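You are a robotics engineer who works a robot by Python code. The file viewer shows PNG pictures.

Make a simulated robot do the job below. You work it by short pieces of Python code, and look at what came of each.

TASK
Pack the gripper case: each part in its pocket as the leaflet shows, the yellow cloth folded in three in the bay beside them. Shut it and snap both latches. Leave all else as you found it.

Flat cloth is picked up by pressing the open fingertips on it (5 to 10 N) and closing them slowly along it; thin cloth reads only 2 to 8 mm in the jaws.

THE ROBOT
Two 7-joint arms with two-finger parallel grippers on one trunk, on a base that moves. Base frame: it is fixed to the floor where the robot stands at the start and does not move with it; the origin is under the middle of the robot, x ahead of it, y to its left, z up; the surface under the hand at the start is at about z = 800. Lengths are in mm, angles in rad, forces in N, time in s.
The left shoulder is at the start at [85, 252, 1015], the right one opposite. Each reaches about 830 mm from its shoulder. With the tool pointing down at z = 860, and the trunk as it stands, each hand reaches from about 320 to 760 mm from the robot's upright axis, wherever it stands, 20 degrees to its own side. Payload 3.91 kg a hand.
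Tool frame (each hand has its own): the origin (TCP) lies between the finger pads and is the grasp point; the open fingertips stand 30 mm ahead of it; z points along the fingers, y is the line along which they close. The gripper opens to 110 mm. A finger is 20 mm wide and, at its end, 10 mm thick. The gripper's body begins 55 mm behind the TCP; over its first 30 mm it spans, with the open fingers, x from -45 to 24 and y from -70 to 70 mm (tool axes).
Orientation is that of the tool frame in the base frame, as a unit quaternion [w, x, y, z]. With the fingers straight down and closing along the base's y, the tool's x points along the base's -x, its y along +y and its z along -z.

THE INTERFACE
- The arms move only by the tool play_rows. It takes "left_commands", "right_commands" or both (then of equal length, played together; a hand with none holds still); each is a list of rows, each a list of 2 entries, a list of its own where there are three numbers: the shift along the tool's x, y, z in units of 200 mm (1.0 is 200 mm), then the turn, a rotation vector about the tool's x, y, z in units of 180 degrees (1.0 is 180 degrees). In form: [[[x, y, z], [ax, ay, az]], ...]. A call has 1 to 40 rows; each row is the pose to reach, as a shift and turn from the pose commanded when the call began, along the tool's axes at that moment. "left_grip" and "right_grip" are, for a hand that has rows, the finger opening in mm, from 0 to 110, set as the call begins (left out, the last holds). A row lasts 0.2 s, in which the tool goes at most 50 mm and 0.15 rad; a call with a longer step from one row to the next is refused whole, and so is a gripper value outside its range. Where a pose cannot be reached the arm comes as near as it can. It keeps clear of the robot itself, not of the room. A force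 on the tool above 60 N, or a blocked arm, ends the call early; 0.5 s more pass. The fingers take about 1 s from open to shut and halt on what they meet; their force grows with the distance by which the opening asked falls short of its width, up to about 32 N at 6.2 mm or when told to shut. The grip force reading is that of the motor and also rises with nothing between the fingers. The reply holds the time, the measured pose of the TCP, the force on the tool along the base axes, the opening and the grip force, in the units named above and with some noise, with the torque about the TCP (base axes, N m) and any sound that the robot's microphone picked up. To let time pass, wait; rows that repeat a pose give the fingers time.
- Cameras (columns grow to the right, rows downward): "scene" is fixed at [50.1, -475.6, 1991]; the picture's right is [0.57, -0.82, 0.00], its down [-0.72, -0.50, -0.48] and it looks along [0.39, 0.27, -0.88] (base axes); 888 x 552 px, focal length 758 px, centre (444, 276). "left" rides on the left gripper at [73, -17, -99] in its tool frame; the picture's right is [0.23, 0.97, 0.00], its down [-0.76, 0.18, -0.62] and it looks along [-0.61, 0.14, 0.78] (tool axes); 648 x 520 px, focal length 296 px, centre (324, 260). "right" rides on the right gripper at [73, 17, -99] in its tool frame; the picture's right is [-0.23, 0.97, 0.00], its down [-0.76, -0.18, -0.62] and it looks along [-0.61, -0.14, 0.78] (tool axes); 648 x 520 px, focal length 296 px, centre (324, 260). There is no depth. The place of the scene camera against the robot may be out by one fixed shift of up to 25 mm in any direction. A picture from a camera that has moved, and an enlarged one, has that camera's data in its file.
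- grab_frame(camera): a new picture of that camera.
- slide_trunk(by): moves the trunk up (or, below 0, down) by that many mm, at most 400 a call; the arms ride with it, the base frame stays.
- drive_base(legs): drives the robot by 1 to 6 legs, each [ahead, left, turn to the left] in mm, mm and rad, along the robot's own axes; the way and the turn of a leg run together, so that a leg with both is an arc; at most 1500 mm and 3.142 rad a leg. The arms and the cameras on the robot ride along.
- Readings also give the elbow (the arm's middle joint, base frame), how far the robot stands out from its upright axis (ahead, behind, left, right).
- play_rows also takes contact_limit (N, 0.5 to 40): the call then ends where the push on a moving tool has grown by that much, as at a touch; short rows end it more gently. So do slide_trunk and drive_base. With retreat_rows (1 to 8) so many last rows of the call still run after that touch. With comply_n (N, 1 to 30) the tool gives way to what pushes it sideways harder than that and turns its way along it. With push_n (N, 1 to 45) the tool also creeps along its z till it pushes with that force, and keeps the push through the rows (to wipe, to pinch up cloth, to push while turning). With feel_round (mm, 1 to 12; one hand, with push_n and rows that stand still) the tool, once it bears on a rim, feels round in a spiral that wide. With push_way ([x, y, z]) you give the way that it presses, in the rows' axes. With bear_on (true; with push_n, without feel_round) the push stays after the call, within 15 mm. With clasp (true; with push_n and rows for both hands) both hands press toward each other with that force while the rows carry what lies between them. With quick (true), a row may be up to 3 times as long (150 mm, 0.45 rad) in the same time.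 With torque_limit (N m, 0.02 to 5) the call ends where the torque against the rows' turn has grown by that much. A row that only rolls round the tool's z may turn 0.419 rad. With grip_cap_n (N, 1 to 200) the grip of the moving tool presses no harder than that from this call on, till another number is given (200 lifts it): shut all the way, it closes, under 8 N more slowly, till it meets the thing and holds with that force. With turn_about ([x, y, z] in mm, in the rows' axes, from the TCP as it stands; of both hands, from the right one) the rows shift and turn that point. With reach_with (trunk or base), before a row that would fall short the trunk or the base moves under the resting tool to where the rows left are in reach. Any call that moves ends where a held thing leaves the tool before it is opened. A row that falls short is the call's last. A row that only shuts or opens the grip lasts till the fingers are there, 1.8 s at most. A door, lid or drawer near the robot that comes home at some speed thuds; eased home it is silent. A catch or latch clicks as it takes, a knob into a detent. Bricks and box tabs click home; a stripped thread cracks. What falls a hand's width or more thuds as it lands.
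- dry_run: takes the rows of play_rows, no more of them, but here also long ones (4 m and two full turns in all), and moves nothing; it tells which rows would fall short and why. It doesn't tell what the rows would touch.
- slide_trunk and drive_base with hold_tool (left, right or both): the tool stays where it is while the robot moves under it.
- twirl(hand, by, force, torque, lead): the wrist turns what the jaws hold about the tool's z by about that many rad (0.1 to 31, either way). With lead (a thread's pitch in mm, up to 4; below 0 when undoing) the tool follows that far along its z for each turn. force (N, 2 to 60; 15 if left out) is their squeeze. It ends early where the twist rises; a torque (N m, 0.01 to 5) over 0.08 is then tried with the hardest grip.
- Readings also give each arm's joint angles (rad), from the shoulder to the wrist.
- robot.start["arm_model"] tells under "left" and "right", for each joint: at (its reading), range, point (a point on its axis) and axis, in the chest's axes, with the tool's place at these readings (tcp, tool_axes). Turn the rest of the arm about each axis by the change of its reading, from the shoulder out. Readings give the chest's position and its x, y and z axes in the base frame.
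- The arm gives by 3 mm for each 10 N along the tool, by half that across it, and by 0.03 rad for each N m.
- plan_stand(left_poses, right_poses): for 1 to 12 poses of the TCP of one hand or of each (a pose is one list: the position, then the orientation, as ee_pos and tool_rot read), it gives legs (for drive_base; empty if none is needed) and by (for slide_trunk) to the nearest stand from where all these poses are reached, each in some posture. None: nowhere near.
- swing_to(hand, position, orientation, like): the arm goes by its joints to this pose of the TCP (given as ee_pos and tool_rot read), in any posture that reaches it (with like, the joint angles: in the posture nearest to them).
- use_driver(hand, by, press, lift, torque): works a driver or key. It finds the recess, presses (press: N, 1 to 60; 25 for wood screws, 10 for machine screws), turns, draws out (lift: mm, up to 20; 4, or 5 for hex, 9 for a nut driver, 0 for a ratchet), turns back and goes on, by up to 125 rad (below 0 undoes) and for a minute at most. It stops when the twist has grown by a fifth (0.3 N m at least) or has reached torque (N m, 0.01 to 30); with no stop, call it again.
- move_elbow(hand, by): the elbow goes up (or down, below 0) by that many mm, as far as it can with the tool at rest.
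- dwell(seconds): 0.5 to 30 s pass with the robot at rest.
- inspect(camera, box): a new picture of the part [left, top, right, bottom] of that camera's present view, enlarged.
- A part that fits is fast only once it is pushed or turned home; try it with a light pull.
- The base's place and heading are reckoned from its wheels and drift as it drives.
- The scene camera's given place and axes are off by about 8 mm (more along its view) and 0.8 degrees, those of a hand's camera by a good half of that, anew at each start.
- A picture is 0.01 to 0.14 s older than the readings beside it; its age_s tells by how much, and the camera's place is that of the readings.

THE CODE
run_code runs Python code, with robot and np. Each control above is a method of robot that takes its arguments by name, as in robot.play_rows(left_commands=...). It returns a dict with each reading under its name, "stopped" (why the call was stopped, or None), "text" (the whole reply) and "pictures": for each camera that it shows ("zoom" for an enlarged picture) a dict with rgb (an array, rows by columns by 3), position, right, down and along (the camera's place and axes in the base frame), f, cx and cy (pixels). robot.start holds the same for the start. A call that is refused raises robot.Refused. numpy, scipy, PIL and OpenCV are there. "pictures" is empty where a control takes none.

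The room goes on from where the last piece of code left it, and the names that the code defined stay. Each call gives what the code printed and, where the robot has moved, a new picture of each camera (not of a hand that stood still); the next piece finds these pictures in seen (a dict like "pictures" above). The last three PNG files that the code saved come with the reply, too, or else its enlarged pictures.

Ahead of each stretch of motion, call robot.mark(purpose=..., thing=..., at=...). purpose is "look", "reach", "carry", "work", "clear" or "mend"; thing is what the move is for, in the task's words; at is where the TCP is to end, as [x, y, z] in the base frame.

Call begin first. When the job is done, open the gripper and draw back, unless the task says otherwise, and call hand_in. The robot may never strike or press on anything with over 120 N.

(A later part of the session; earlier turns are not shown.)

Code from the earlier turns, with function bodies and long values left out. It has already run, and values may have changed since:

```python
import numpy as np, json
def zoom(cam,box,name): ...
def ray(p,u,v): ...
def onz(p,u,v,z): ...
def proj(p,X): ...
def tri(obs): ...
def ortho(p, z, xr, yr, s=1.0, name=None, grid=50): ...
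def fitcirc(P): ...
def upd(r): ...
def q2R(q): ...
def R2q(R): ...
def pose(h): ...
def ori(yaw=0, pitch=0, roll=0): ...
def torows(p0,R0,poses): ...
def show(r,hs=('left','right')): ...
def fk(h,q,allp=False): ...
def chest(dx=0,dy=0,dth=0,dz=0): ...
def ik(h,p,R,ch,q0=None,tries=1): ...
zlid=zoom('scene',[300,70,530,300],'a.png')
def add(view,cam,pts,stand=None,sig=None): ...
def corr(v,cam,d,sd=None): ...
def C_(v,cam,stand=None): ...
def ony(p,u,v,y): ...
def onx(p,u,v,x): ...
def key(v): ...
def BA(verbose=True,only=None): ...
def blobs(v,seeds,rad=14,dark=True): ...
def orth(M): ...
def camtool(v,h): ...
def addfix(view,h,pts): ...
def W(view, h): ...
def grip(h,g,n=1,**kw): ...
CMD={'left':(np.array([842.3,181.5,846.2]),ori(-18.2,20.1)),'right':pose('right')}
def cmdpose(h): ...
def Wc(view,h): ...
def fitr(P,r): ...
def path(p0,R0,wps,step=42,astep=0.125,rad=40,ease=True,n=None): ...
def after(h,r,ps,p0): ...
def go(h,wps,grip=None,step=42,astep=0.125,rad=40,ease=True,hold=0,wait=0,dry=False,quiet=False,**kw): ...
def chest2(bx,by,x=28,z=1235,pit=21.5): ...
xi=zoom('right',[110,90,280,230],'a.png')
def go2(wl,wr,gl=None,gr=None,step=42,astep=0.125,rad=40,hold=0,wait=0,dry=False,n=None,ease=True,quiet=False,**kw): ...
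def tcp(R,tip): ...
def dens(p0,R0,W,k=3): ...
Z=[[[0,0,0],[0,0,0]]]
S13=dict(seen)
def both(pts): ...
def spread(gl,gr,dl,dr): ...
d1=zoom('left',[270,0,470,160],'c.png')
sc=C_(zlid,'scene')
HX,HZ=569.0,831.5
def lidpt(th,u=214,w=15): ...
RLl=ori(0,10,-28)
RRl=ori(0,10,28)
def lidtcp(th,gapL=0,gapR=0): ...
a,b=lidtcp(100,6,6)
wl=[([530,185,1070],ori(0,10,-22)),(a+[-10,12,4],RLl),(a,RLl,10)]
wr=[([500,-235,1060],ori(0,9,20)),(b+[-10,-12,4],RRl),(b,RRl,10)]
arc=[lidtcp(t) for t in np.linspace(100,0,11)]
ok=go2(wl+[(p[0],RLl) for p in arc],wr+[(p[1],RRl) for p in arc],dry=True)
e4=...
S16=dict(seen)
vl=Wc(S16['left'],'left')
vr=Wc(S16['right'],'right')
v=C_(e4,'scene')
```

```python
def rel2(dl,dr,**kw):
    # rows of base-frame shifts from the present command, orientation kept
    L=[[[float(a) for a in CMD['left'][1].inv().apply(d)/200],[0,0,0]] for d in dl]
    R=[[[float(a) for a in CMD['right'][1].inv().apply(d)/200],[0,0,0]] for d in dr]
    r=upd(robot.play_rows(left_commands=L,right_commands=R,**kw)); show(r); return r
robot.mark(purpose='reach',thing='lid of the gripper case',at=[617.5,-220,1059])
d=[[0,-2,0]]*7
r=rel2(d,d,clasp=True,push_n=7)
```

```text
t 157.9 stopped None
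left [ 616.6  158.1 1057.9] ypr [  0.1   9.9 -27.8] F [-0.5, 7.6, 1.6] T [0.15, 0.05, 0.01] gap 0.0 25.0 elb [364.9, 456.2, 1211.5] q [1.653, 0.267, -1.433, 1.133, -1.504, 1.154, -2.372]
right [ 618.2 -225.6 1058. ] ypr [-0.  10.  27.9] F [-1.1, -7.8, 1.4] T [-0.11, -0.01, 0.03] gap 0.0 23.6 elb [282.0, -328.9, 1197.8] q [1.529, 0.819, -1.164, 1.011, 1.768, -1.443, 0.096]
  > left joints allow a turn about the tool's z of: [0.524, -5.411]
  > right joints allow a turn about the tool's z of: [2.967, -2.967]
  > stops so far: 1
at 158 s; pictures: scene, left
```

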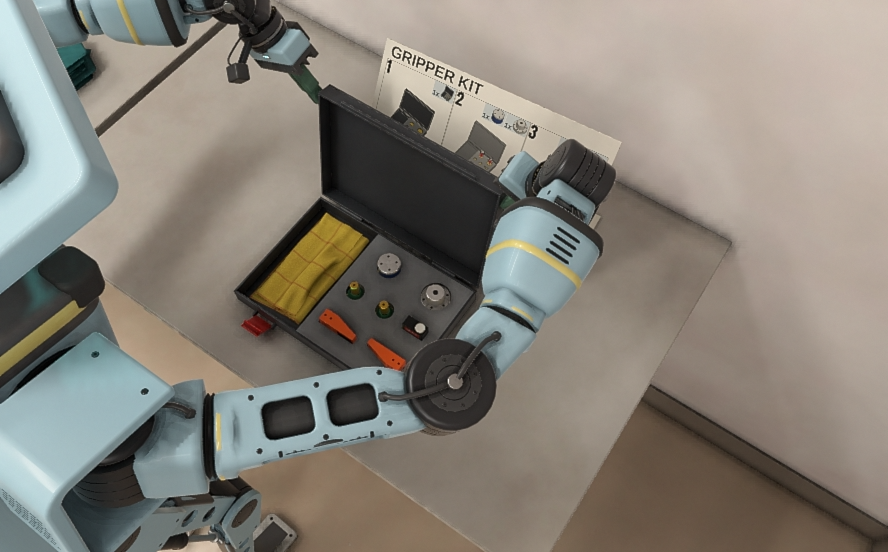

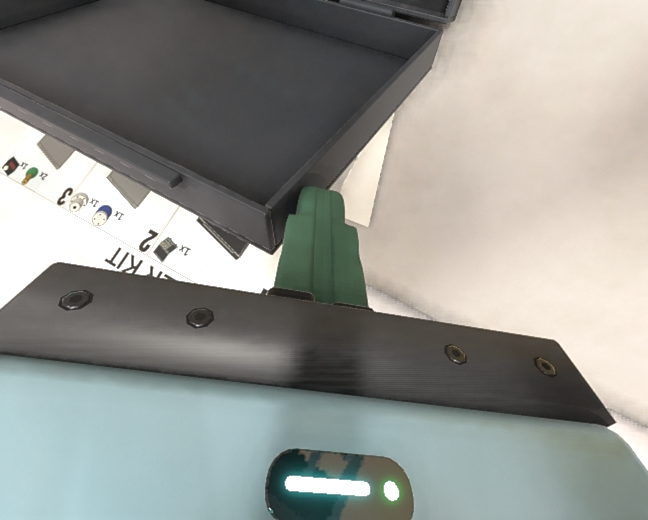

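```python
def arcrows(t0,t1,n,u=211,w=15.5,endslow=2.0):
    k=np.arange(n)+0.5; wt=np.minimum(1,np.minimum(k/3.0,(n-k)/endslow)); s=np.cumsum(wt)/wt.sum()
    x0,z0=lidpt(t0,u,w); return [[lidpt(t0+(t1-t0)*a,u,w)[0]-x0,0,lidpt(t0+(t1-t0)*a,u,w)[1]-z0] for a in s]
robot.mark(purpose='work',thing='lid of the gripper case, shutting it',at=[355,-225,869])
d=arcrows(100,25,20)
r=rel2(d,d,clasp=True,push_n=7)
```

```text
t 162.3 stopped None
left [380.5 158.4 956. ] ypr [  0.1  10.3 -27.8] F [-1.6, 7.5, 0.9] T [0.12, -0.08, 0.03] gap 0.0 25.0 elb [316.5, 553.2, 1149.7] q [1.443, 0.565, -1.625, 2.105, -2.096, 1.031, -1.578]
right [ 382.5 -224.7  956. ] ypr [ 0.1 10.3 27.8] F [1.1, -7.0, -0.3] T [-0.16, -0.03, -0.03] gap 0.0 23.1 elb [88.0, -436.7, 1218.5] q [1.038, 1.496, -1.203, 2.002, 1.787, -0.911, 0.283]
  > left joints allow a turn about the tool's z of: [2.618, -5.411]
  > right joints allow a turn about the tool's z of: [2.618, -3.142]
  > stops so far: 1
at 162 s; pictures: scene, right, left
```

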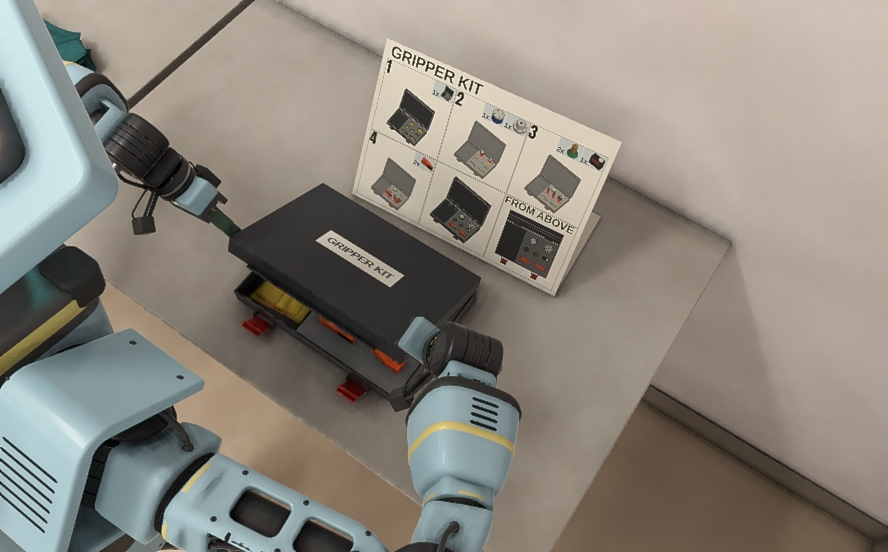

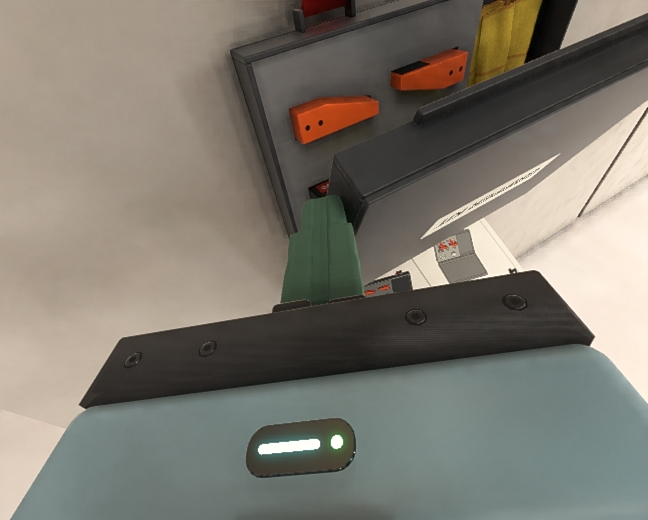

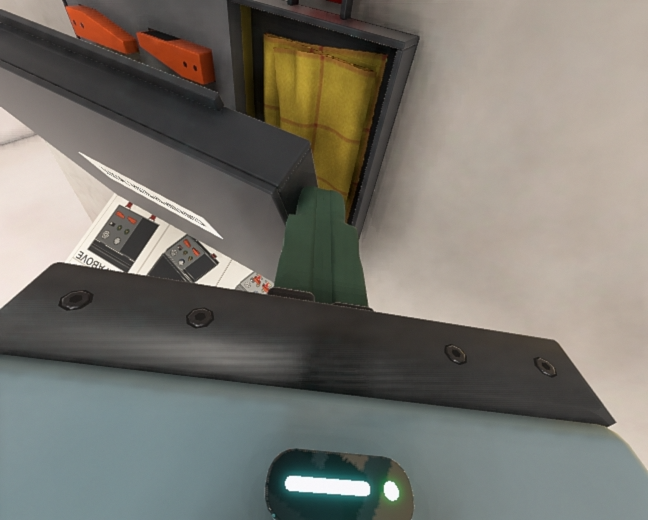

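```python
f1=zoom('scene',[355,125,505,250],'a.png')
vl=Wc(seen['left'],'left'); vr=Wc(seen['right'],'right')
for P in (ony(vl,311,141,136.5),ony(vr,333,155,-200)): print(np.round(P,1),np.degrees(np.arctan2(P[2]-HZ,HX-P[0])),np.hypot(P[2]-HZ,HX-P[0]))
```

```text
[355.2 136.5 932. ] 25.1849374437051 236.20488900792625
[ 358.7 -200.   926.6] 24.327410624875178 230.779565089586
at 162 s; pictures: a.png
```

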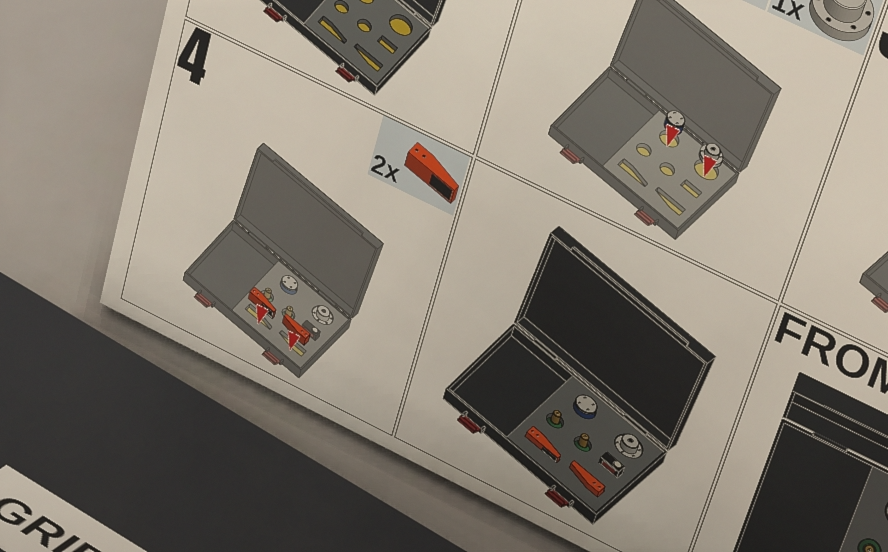

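```python
d=arcrows(25,-0.6,16,endslow=9); d+=[d[-1]]
r=rel2(d,d,clasp=True,push_n=7)
f2=zoom('left',[150,60,450,280],'a.png'); f3=zoom('right',[200,40,500,280],'b.png')
```

```text
t 165.9 stopped None
left [354.3 158.2 869.9] ypr [  0.1  10.2 -28. ] F [-0.1, 8.9, 8.5] T [0.04, -0.04, 0.07] gap 0.0 24.8 elb [297.7, 546.2, 1096.9] q [1.262, 0.552, -1.712, 2.035, -2.332, 0.932, -1.552]
right [ 356.8 -224.9  868. ] ypr [ 0.1 10.4 28. ] F [1.0, -7.7, 7.0] T [0.01, -0.04, -0.05] gap 0.0 23.7 elb [93.5, -428.9, 1194.6] q [0.88, 1.44, -1.295, 1.93, 1.728, -0.7, 0.192]
  > left joints allow a turn about the tool's z of: [2.618, -4.887]
  > right joints allow a turn about the tool's z of: [2.793, -3.142]
  > heard: thud
  > stops so far: 1
at 166 s; pictures: scene, right, left, a.png, b.png
```

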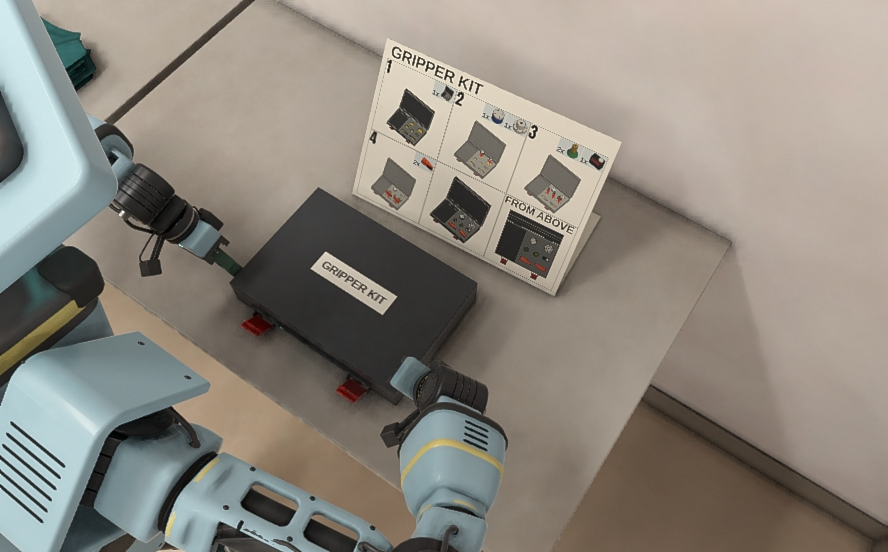

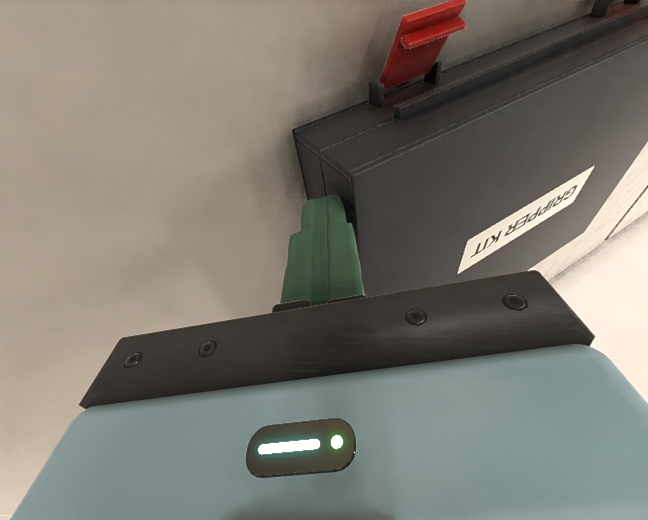

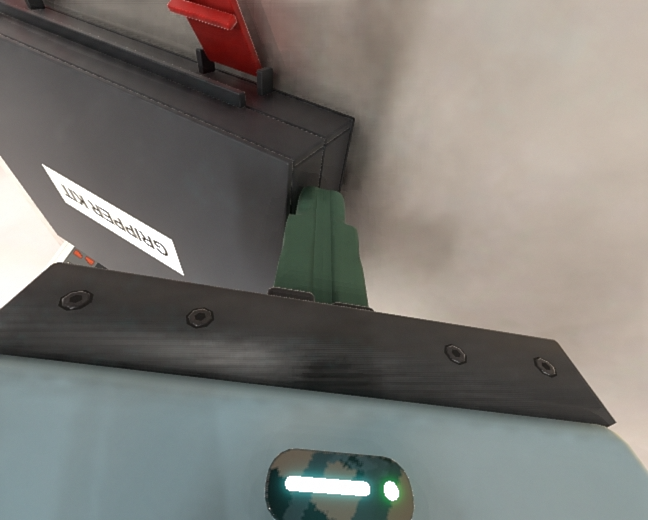

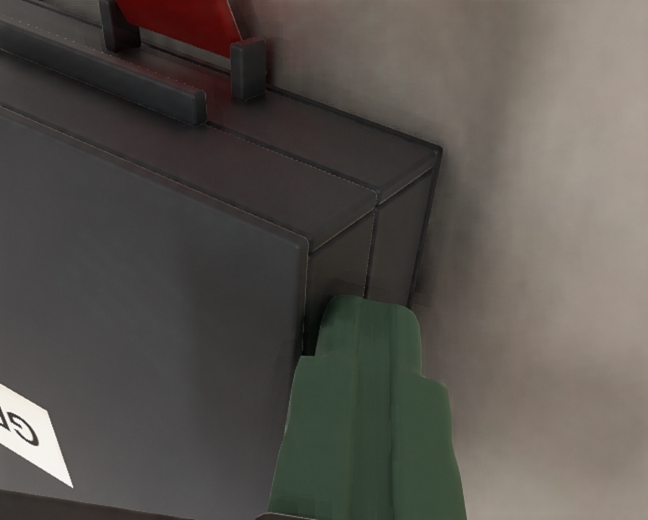

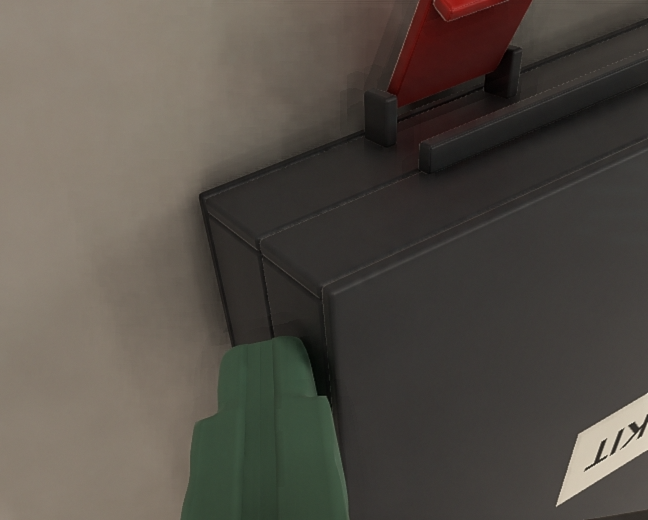

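```python
S17=dict(seen)
g1=zoom('right',[360,0,480,125],'a.png'); g2=zoom('left',[160,0,290,115],'b.png'); g3=zoom('scene',[230,295,300,345],'c.png')
```

```text
at 166 s; pictures: a.png, b.png, c.png
```

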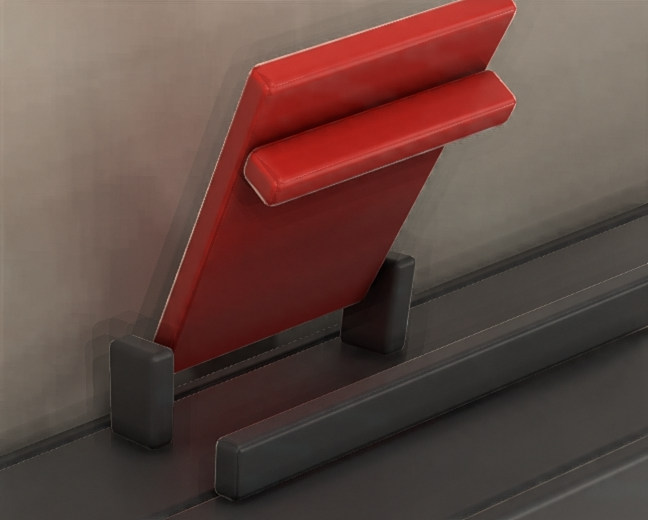

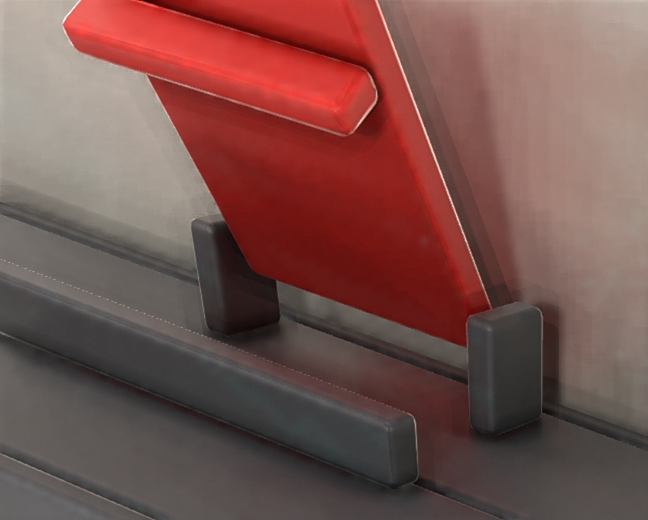

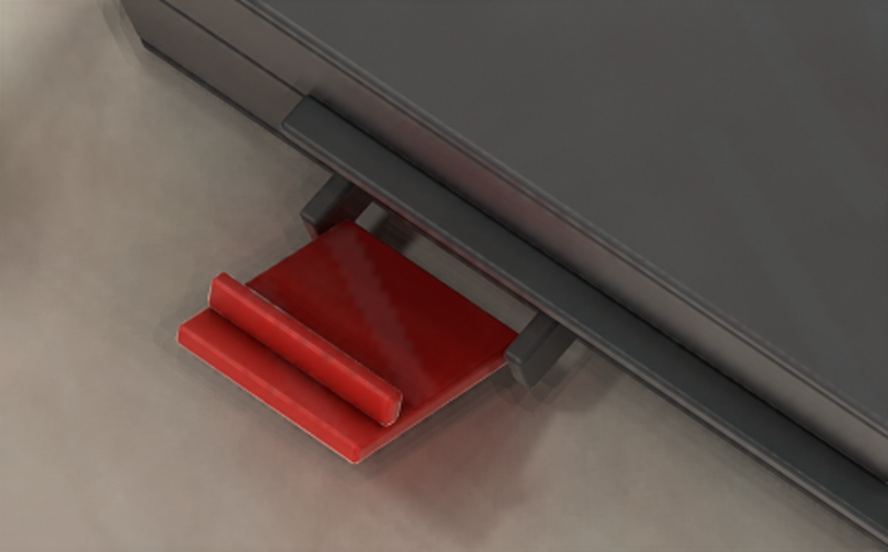

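```python
A_=Wc(g2,'left'); B_=Wc(d1,'left')
for n,a,b in (('hook top L',(345,135),(530,263)),('hook top R',(75,50),(123,158)),('root top R',(258,275),(107,338)),('root top L',(470,347),(402,409)),('bracket L outer top',(490,320),(458,396))):
    X,e=tri([(A_,*a),(B_,*b)]); print(n,np.round(X,1),e)
v=C_(g3,'scene')
print('scene, y=55:',[np.round(ony(v,u,w,53),1) for u,w in [(357,463),(357,446),(392,425),(402,398),(520,335)]])
A_=Wc(g1,'right'); B_=Wc(xi,'right')
for n,a,b in (('R tip top R',(268,92),(236,416)),('R tip top L',(514,12),(99,197)),('R hook top R',(275,204),(287,409)),('R hook top L',(512,117),(162,183))):
    X,e=tri([(A_,*a),(B_,*b)]); print(n,np.round(X,1),e)
for y in (-157,):
    print([ (n,np.round(ony(A_,u,w,y),1)) for n,u,w in [('tip bottom',252,66),('tip top',268,92),('hook root',246,158),('hook top front',274,185),('hook top back',272,206),('root top',174,373),('root bottom',155,341)]])
print('rib',[np.round(ony(A_,u,w,-170),1) for u,w in [(217,438),(238,447),(238,500),(217,494)]])
```

```text
hook top L [303.1  82.7 829.1] [array([ 0.3, -5. ]), array([-1.8,  5.1])]
hook top R [303.4  47.5 828.8] [array([-0.1, -3.7]), array([-0.6,  4.4])]
root top R [325.9  48.1 808.3] [array([ 0.6, -4.2]), array([-0.8,  4.5])]
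root top L [324.6  82.4 810.7] [array([ 0.5, -2.8]), array([-0.8,  2.7])]
bracket L outer top [320.6  87.1 813.1] [array([-0.,  0.]), array([ 0., -0.])]
scene, y=55: [array([293.1,  53. , 815.8]), array([294.4,  53. , 819.7]), array([300.9,  53. , 815.4]), array([304.3,  53. , 819. ]), array([326.4,  53. , 802.2])]
R tip top R [ 294.2 -150.9  830.1] [array([ 2.5, -3.9]), array([2.7, 0.5])]
R tip top L [ 293.9 -116.4  830.4] [array([ 2.6, -3.2]), array([2.9, 0.5])]
R hook top R [ 303.8 -150.8  832.1] [array([ 2.4, -3.7]), array([2.7, 0.6])]
R hook top L [ 303.8 -116.2  831.9] [array([-1.7,  2.1]), array([-2. , -0.4])]
[('tip bottom', array([ 291. , -157. ,  834.1])), ('tip top', array([ 292.9, -157. ,  836.7])), ('hook root', array([ 298.5, -157. ,  833.9])), ('hook top front', array([ 300.3, -157. ,  838.4])), ('hook top back', array([ 302.2, -157. ,  838.3])), ('root top', array([ 321.5, -157. ,  822.4])), ('root bottom', array([ 318.6, -157. ,  818.6]))]
rib [array([ 319.1, -170. ,  846.5]), array([ 319.1, -170. ,  850. ]), array([ 324.5, -170. ,  850.4]), array([ 324.9, -170. ,  846.9])]
at 166 s; pictures: none, as the robot has not moved
```

```python
CMD['left']=(pose('left')[0]+[0,-1.5,-2],RLl); CMD['right']=(pose('right')[0]+[0,1.3,-2],RRl)
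Rq=ori(0,25,0); Rh=ori(0,10,-15)
def ctcp(x,y,z): return np.array([x,y,z],float)-Rq.apply([-10,0,30])
HL=np.array([324.5,808.])
def Cpt(phi):
    f=np.radians(phi); T=HL+38*np.array([-np.sin(f),np.cos(f)])+2*np.array([-np.cos(f),-np.sin(f)]); return T+9*np.array([np.sin(np.radians(25)),-np.cos(np.radians(25))])
hold=tcp(Rh,[440,-5,868])
pl=CMD['left'][0]; pr=CMD['right'][0]
wl=[(pl+[0,14,10],RLl,10),(pl+[15,12,48],RLl,25),(hold+[0,12,22],Rh),(hold,Rh,12)]
wr=[(pr+[0,-14,10],RRl,10),(pr+[-45,-12,30],ori(0,14,22),25),(ctcp(280,-135,862),Rq),(ctcp(283,-133,819),Rq,15)]
ok=go2(wl,wr,dry=True,rad=25)
p0,R0=CMD['right']
W_=wr+[(ctcp(296,-133,820),Rq),(ctcp(324,-133,838),Rq),(ctcp(283,-133,838),Rq),(ctcp(280,66,830),Rq),(ctcp(283,66,819),Rq),(ctcp(324,66,838),Rq)]
Wl_=wl+[wl[-1]]*6
print(robot.dry_run(left_commands=torows(*CMD['left'],dens(*CMD['left'],[w[:2] for w in Wl_])),right_commands=torows(p0,R0,dens(p0,R0,[w[:2] for w in W_])))['text'])
```

```text
12 rows: right hand would fall short: row 8, 9 (row 8: joint 4 at its end (1 is at the shoulder); short by 24.0 mm and 0.105 rad; another posture of the arm reaches the last pose; with reach_with the robot looks for a place from which the rows are in reach)
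right hand would fall short: row 9, 10 (row 9: joint 4 at its end (1 is at the shoulder); short by 32.0 mm and 0.122 rad; another posture of the arm reaches the last pose; with reach_with the robot looks for a place from which the rows are in reach)
at 166 s; pictures: scene
```

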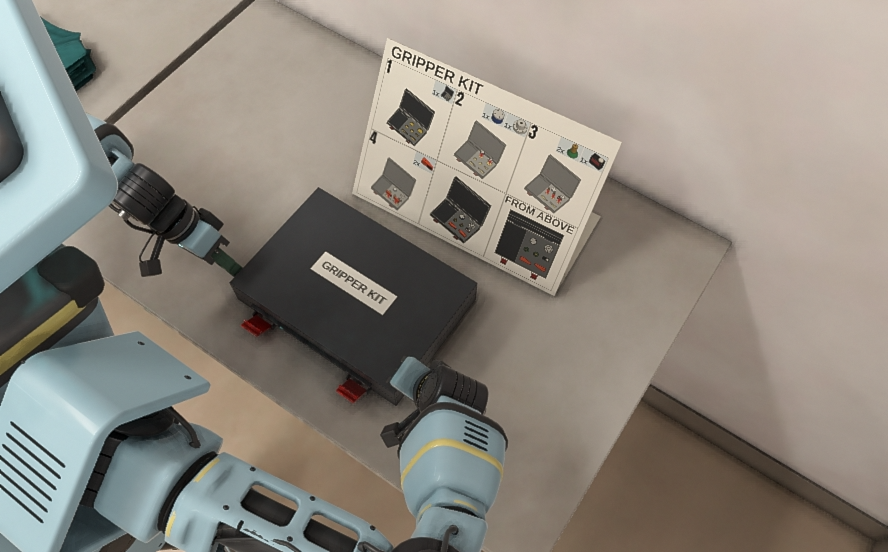

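```python
PQ=22; Rq=ori(0,PQ,20)
def ctcp(x,y,z): return np.array([x,y,z],float)-Rq.apply([-10,0,30])
wr=[(pr+[0,-14,8],RRl,10),(pr+[-60,-14,4],ori(0,17,25),25),(ctcp(272,-160,826),Rq,25),(ctcp(280,-135,819),Rq,15)]
ok=go2(wl,wr,dry=True,rad=25)
W_=wr+[(ctcp(296,-133,820),Rq),(ctcp(324,-133,838),Rq),(ctcp(280,-133,830),Rq),(ctcp(275,66,822),Rq),(ctcp(283,66,819),Rq),(ctcp(324,66,838),Rq)]
print(robot.dry_run(left_commands=torows(*CMD['left'],dens(*CMD['left'],[w[:2] for w in Wl_])),right_commands=torows(p0,R0,dens(p0,R0,[w[:2] for w in W_])))['text'])
print([np.round(ctcp(280,-135,819)+Rq.apply(x),1) for x in ([10,10,30],[10,-10,30],[-10,10,30],[-10,-10,30],[24,-70,-55],[-45,70,-55],[95,17,-80])])
print(ik('right',ctcp(275,-133,822),Rq,chest()),ik('right',ctcp(275,66,822),Rq,chest()))
```

```text
12 rows: every row is in reach
every row is in reach
[array([ 260.2, -125.6,  814.7]), array([ 262.7, -144.4,  808.3]), array([ 278.7, -125.6,  822.2]), array([ 281.3, -144.4,  815.8]), array([ 227.5, -229.9,  858.1]), array([273.6, -98.3, 928.4]), array([ 141.7, -156.6,  880.9])]
{'err': 0.0, 'aerr': 0.0, 'q': array([ 0.16,  1.43, -0.93,  2.36,  0.41, -0.61,  1.22]), 'elb': array([  53., -431., 1175.])} {'err': 0.0, 'aerr': 0.0, 'q': array([ 0.52,  0.75, -1.32,  2.37,  0.18, -1.28,  1.39]), 'elb': array([ 129., -312., 1001.])}
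at 166 s; pictures: scene
```

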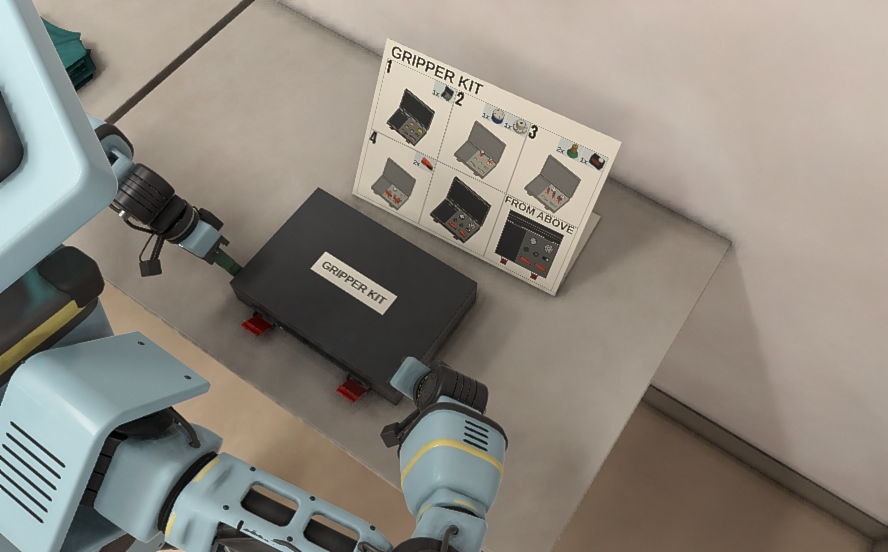

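```python
robot.mark(purpose='reach',thing='right latch',at=ctcp(280,-135,819).tolist())
r=go2(wl,wr,rad=25)
h1=zoom('right',[220,100,440,300],'a.png')
```

```text
t 168.8 stopped None
left [434.2   2.5 895.4] ypr [  0.1  10.1 -15.4] F [-1.1, -1.0, -0.4] T [0.0, 0.0, 0.02] gap 0.0 25.0 elb [349.3, 350.0, 1126.8] q [1.412, -0.052, -1.669, 1.386, -2.063, 1.155, -1.644]
right [ 255.9 -144.   840.9] ypr [ 0.3 22.2 20.3] F [-0.1, 0.2, 0.1] T [0.02, 0.0, -0.04] gap 0.0 23.8 elb [70.4, -431.8, 1184.6] q [0.661, 1.45, -1.464, 2.351, 0.335, -0.567, 1.337]
  > left joints allow a turn about the tool's z of: [1.396, -4.014]
  > right joints allow a turn about the tool's z of: [1.745, -4.712]
  > stops so far: 1
  miss [-0.8 -0.3 -1.1] [-4.3  1.3 -0.5]
at 169 s; pictures: scene, right, left, a.png
```

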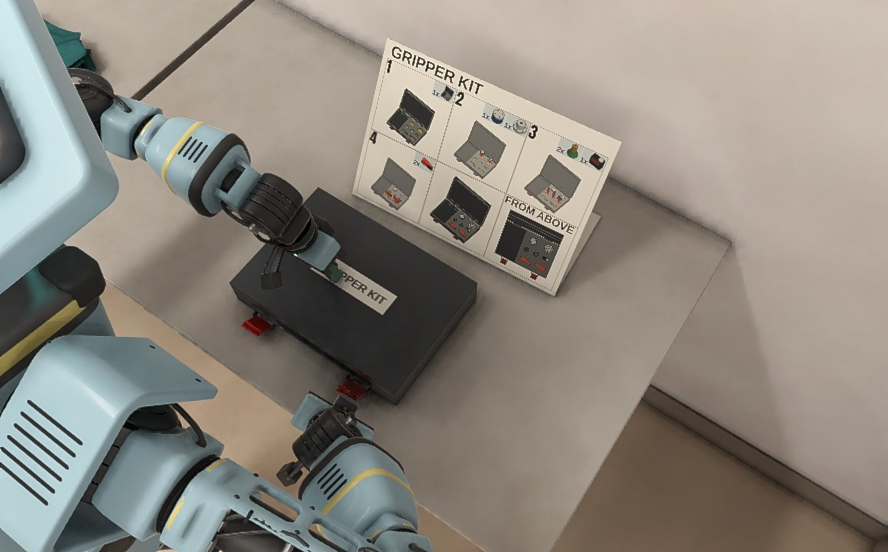

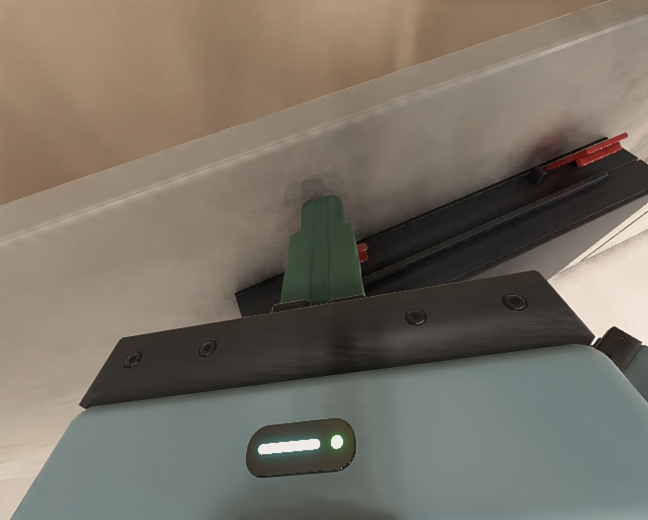

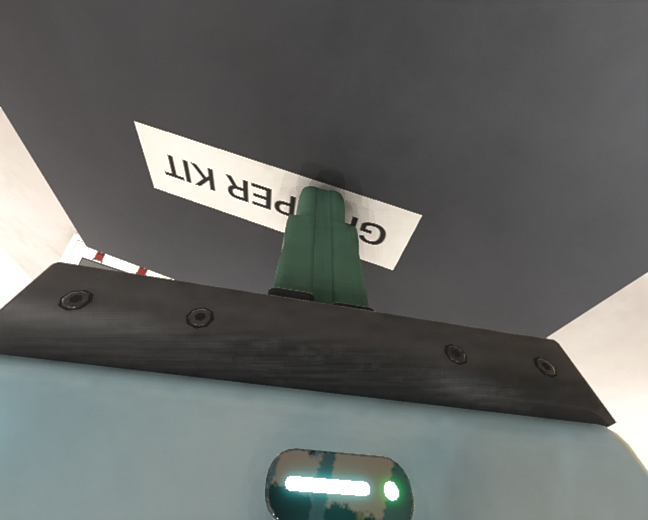

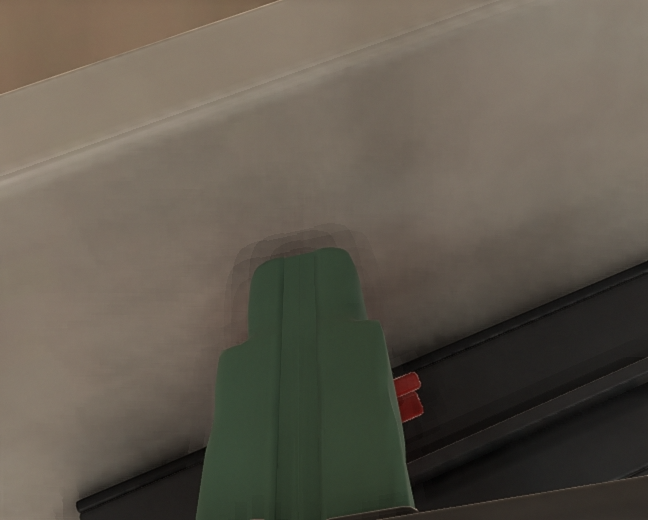

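```python
v=Wc(h1,'right'); print(camtool(h1,'right')[0],'flap tip',[np.round(ony(v,417,372,y),1) for y in(-118,-116,-114)],[np.round(onx(v,417,372,x),1) for x in(292,)],'case corner',onz(v,76,502,800))
CMD['right']=(CMD['right'][0]+[-3,0.8,0],CMD['right'][1])
robot.mark(purpose='work',thing='gripper case, holding it down for the latches',at=[434,2,889])
way=[float(a) for a in CMD['left'][1].inv().apply([0,0,-1])]
r=upd(robot.play_rows(left_commands=Z*7,push_n=20,push_way=way,bear_on=True)); show(r)
```

```text
[ 258.58153488 -143.11923413  840.75181432] flap tip [array([ 280.9, -118. ,  833.6]), array([ 286.5, -116. ,  830.4]), array([ 292.1, -114. ,  827.2])] [array([ 292. , -114.1,  827.3])] case corner [ 332.88245693 -200.56758452  800.        ]
t 170.3 stopped None
left [434.9   2.7 893.8] ypr [ -0.   10.2 -15.5] F [-0.2, 3.2, 19.1] T [0.09, 0.07, -0.03] gap 0.0 24.9 elb [344.3, 351.3, 1128.3] q [1.405, -0.054, -1.67, 1.379, -2.066, 1.145, -1.649]
right [ 255.6 -143.6  841. ] ypr [ 0.3 22.1 20.3] F [0.1, 1.2, 0.7] T [-0.01, 0.01, 0.04] gap 0.0 23.5 elb [71.8, -430.6, 1183.9] q [0.661, 1.45, -1.464, 2.349, 0.34, -0.567, 1.333]
  > left joints allow a turn about the tool's z of: [1.396, -3.84]
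  > stops so far: 1
at 170 s; pictures: scene
```

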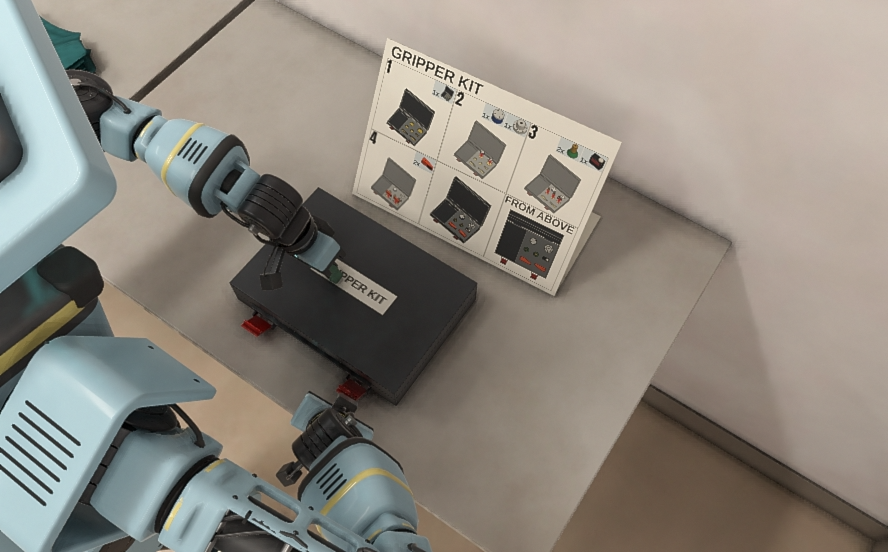

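```python
def latchpath(y,dx=-2.0): return [(ctcp(x+dx,y,z),Rq,s) for x,z,s in [(295,819.5,5),(301,826.5,4),(310,833.5,4),(321,838.5,4),(328,839,2)]]
w=latchpath(-132)
robot.mark(purpose='work',thing='right latch',at=w[-1][0].tolist())
r=go('right',w,rad=3,contact_limit=15); print(r['left_wrist_force'])
print('C',pose('right')[0]+pose('right')[1].apply([-10,0,30]))
h2=zoom('right',[220,120,440,320],'a.png'); h3=zoom('scene',[320,360,410,420],'b.png')
```

```text
t 173.9 stopped None
right [ 302.9 -141.1  861.2] ypr [ 0.2 21.6 20.1] F [-9.3, -1.3, 0.2] T [-0.02, 0.2, 0.02] gap 0.0 23.8 elb [83.3, -429.5, 1179.1] q [0.789, 1.412, -1.414, 2.311, 0.646, -0.628, 1.134]
  > right joints allow a turn about the tool's z of: [1.92, -4.538]
  > heard: click
  > stops so far: 1
  miss [-3.3  1.2 -0.2]
[3.0, 1.5, 19.6]
C [ 322.52759269 -130.71732946  838.68427755]
at 174 s; pictures: scene, right, a.png, b.png
```

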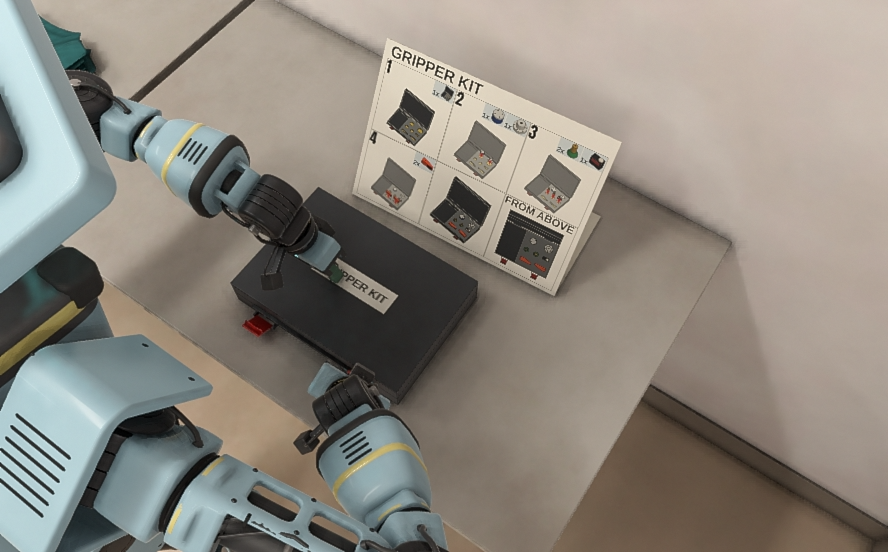

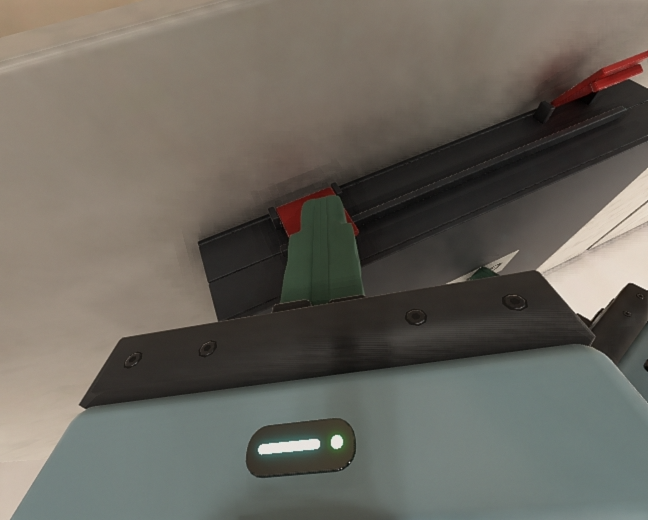

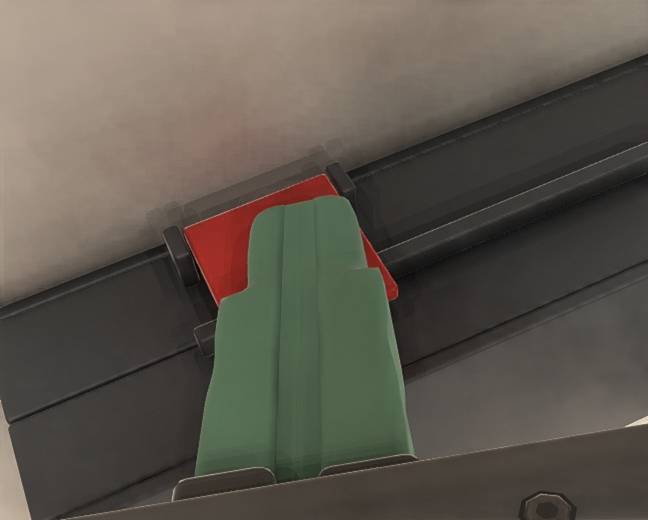

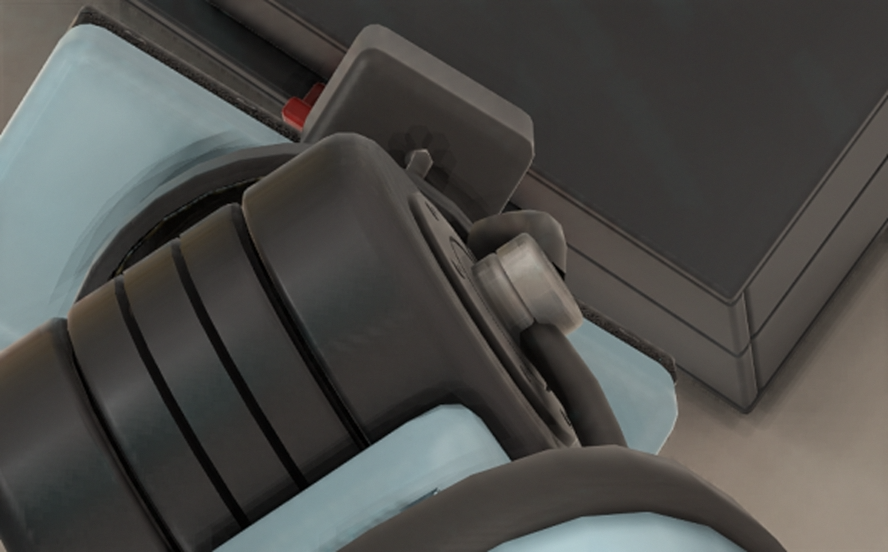

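```python
w=[(ctcp(290,-125,836),Rq,20),(ctcp(276,0,826),Rq,40),(ctcp(279,66,820),Rq,25)]
if go('right',w,rad=25,dry=True):
    robot.mark(purpose='reach',thing='left latch',at=w[-1][0].tolist())
    r=go('right',w,rad=25); print(r['left_wrist_force'])
    h4=zoom('right',[220,120,440,320],'a.png'); h5=zoom('scene',[320,360,410,420],'b.png')
```

```text
10 rows: every row is in reach
t 176.4 stopped None
right [259.2  55.6 843.5] ypr [ 0.1 22.2 20.3] F [0.7, 0.3, -0.5] T [-0.03, 0.0, 0.01] gap 0.0 23.5 elb [165.9, -316.5, 1021.9] q [0.693, 0.778, -1.484, 2.368, 0.194, -1.244, 1.508]
  > right joints allow a turn about the tool's z of: [2.443, -5.585]
  > stops so far: 1
  miss [ 0.  -0.1  1.1]
[1.4, 2.1, 19.4]
at 176 s; pictures: scene, right, a.png, b.png
```

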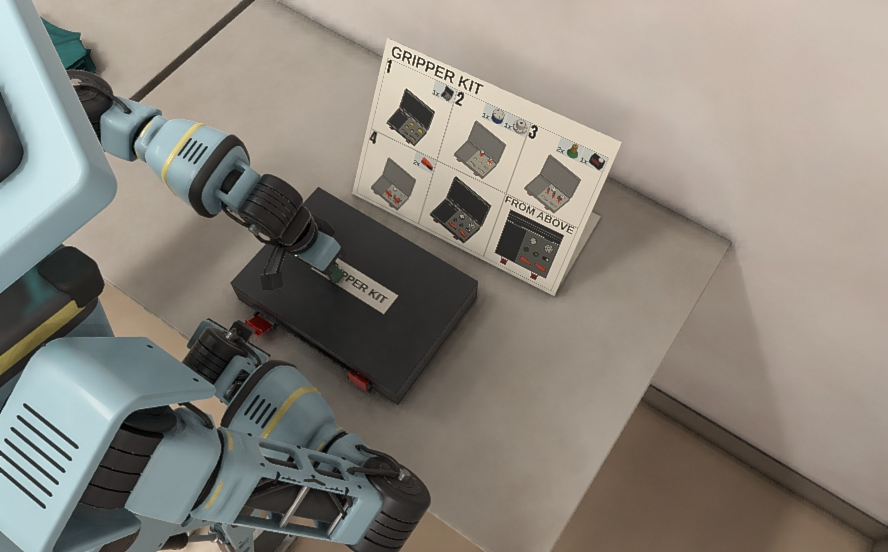

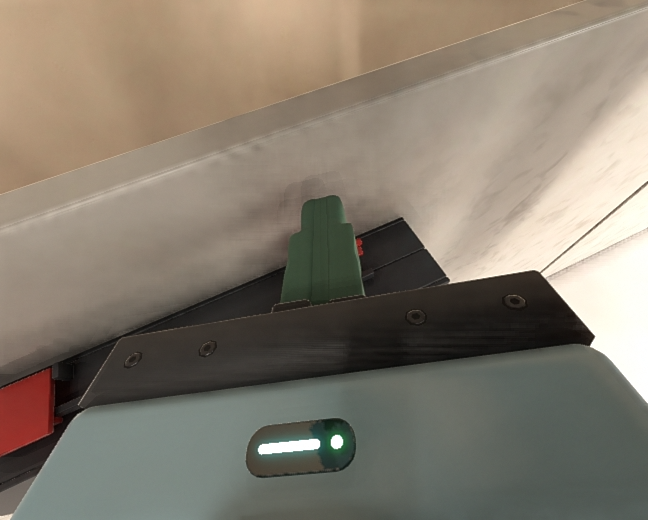

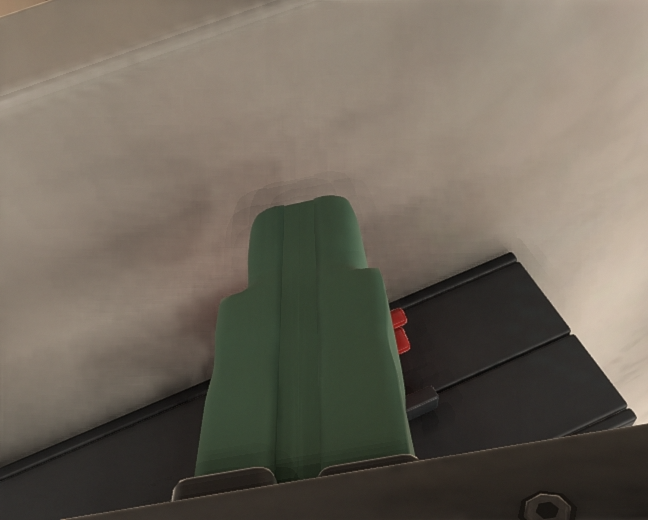

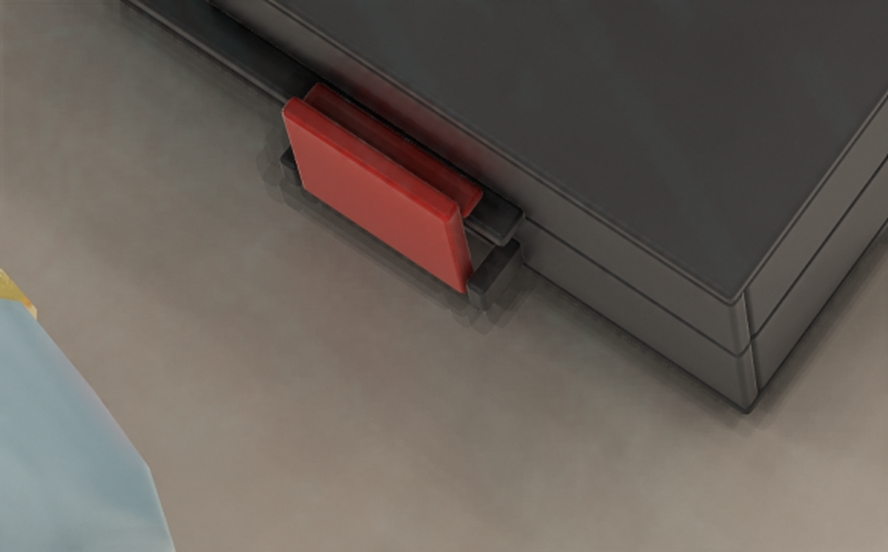

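```python
v=Wc(h4,'right'); pc,_=camtool(h4,'right'); cn=onz(v,514,253,800); off=pose('right')[0]-pc; print(cn,off)
dx=float(np.clip(cn[0]+off[0]-332.9+0.0,-3,3)); print(dx)
w=latchpath(66,dx=dx-1)
robot.mark(purpose='work',thing='left latch',at=w[-1][0].tolist())
r=go('right',w,rad=3,contact_limit=15); print(r['left_wrist_force'])
print('C',pose('right')[0]+pose('right')[1].apply([-10,0,30]))
h6=zoom('right',[220,120,440,320],'a.png')
```

```text
[333.03911158 135.77523194 800.        ] [-1.52993136 -0.83758686 -0.29225848]
-1.3908197834857106
t 180.0 stopped None
right [299.3  56.7 860.9] ypr [ 0.5 21.6 20.3] F [-8.2, 0.1, 0.1] T [-0.03, 0.24, 0.06] gap 0.0 23.7 elb [191.8, -315.6, 1036.3] q [0.805, 0.768, -1.431, 2.323, 0.37, -1.229, 1.457]
  > right joints allow a turn about the tool's z of: [2.618, -5.585]
  > heard: click
  > stops so far: 1
  miss [-6.5  1.  -0.5]
[2.6, 1.8, 18.8]
C [318.87924824  67.27298194 838.43079683]
at 180 s; pictures: scene, right, a.png
```

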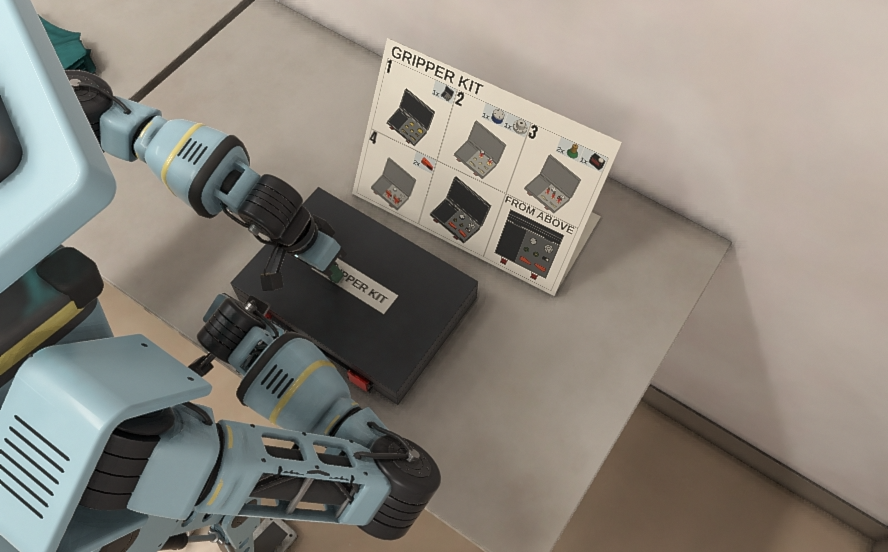

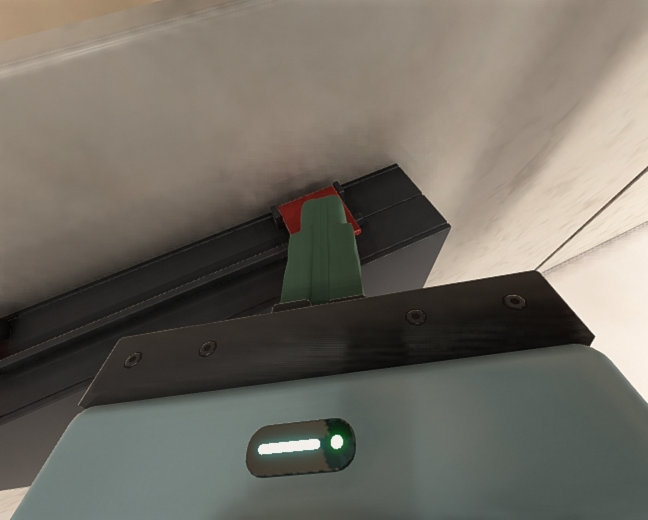

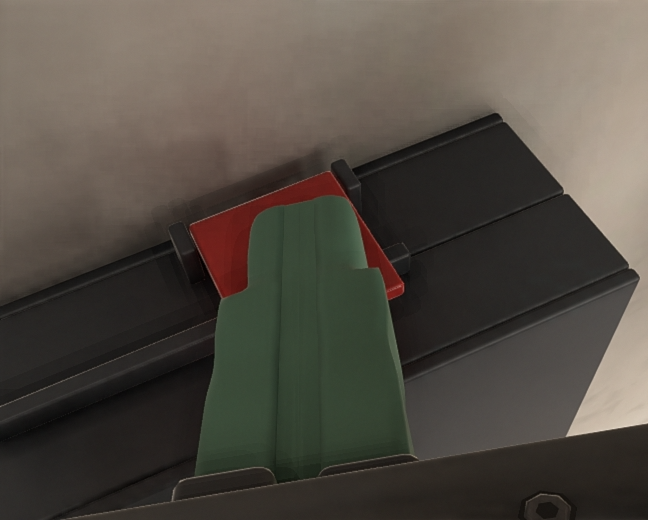

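```python
CMD['left']=(pose('left')[0]+[0,-0.5,-5.5],Rh)
CMD['right']=(pose('right')[0]+[3,0,0],Rq)
pl=CMD['left'][0]; pr=CMD['right'][0]
wl1=[(pl+[0,5,30],Rh,15),(pl+[5,50,65],ori(0,8,-12))]
wr1=[(pr+[-16,0,6],Rq,10),(pr+[5,-25,52],ori(0,14,18))]
wl2=[([430,280,1030],ori(0,5,0))]; wr2=[([380,-110,960],ori(0,8,10)),([420,-300,1020],ori(0,5,0))]
if go2(wl1,wr1,dry=True,rad=10) and go2(wl1+wl2,wr1+wr2,dry=True,rad=10):
    robot.mark(purpose='clear',thing='gripper case',at=[420,-300,1020])
    r=go2(wl1,wr1,rad=10,quiet=True); print(r['stopped'],r['text'].split('\n')[-3:])
    if r['stopped'] is None:
        r=go2(wl2,wr2,gl=110,gr=110)
        k1=zoom('scene',[215,260,425,420],'a.png'); k2=zoom('scene',[235,295,300,345],'b.png')
```

```text
6 rows: every row is in reach
14 rows: every row is in reach
None ['chest position: [16.9, 146.1, 1249.1]', 'chest axes: [[0.9811, 0.0014, -0.1935], [-0.0014, 1.0, 0.0], [0.1935, 0.0003, 0.9811]]', 'stops so far: 1']
t 185.6 stopped None
left [ 428.4  282.3 1025.4] ypr [-0.1  4.9  0. ] F [0.1, 0.1, 0.3] T [0.01, 0.03, -0.02] gap 110.0 0.1 elb [321.9, 573.5, 1225.9] q [1.682, 0.649, -1.574, 2.011, -1.735, 1.532, -1.782]
right [ 424.6 -300.8 1018.2] ypr [0.1 5.  0.2] F [-0.2, 0.1, -0.4] T [0.01, 0.01, -0.01] gap 109.6 0.0 elb [124.7, -424.9, 1208.7] q [1.201, 1.363, -1.047, 1.904, 1.417, -1.499, 0.513]
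  > left joints allow a turn about the tool's z of: [1.222, -4.887]
  > right joints allow a turn about the tool's z of: [2.443, -3.491]
  > stops so far: 1
  miss [-1.6  2.3 -4.6] [ 4.6 -0.8 -1.8]
at 186 s; pictures: scene, right, left, a.png, b.png
```

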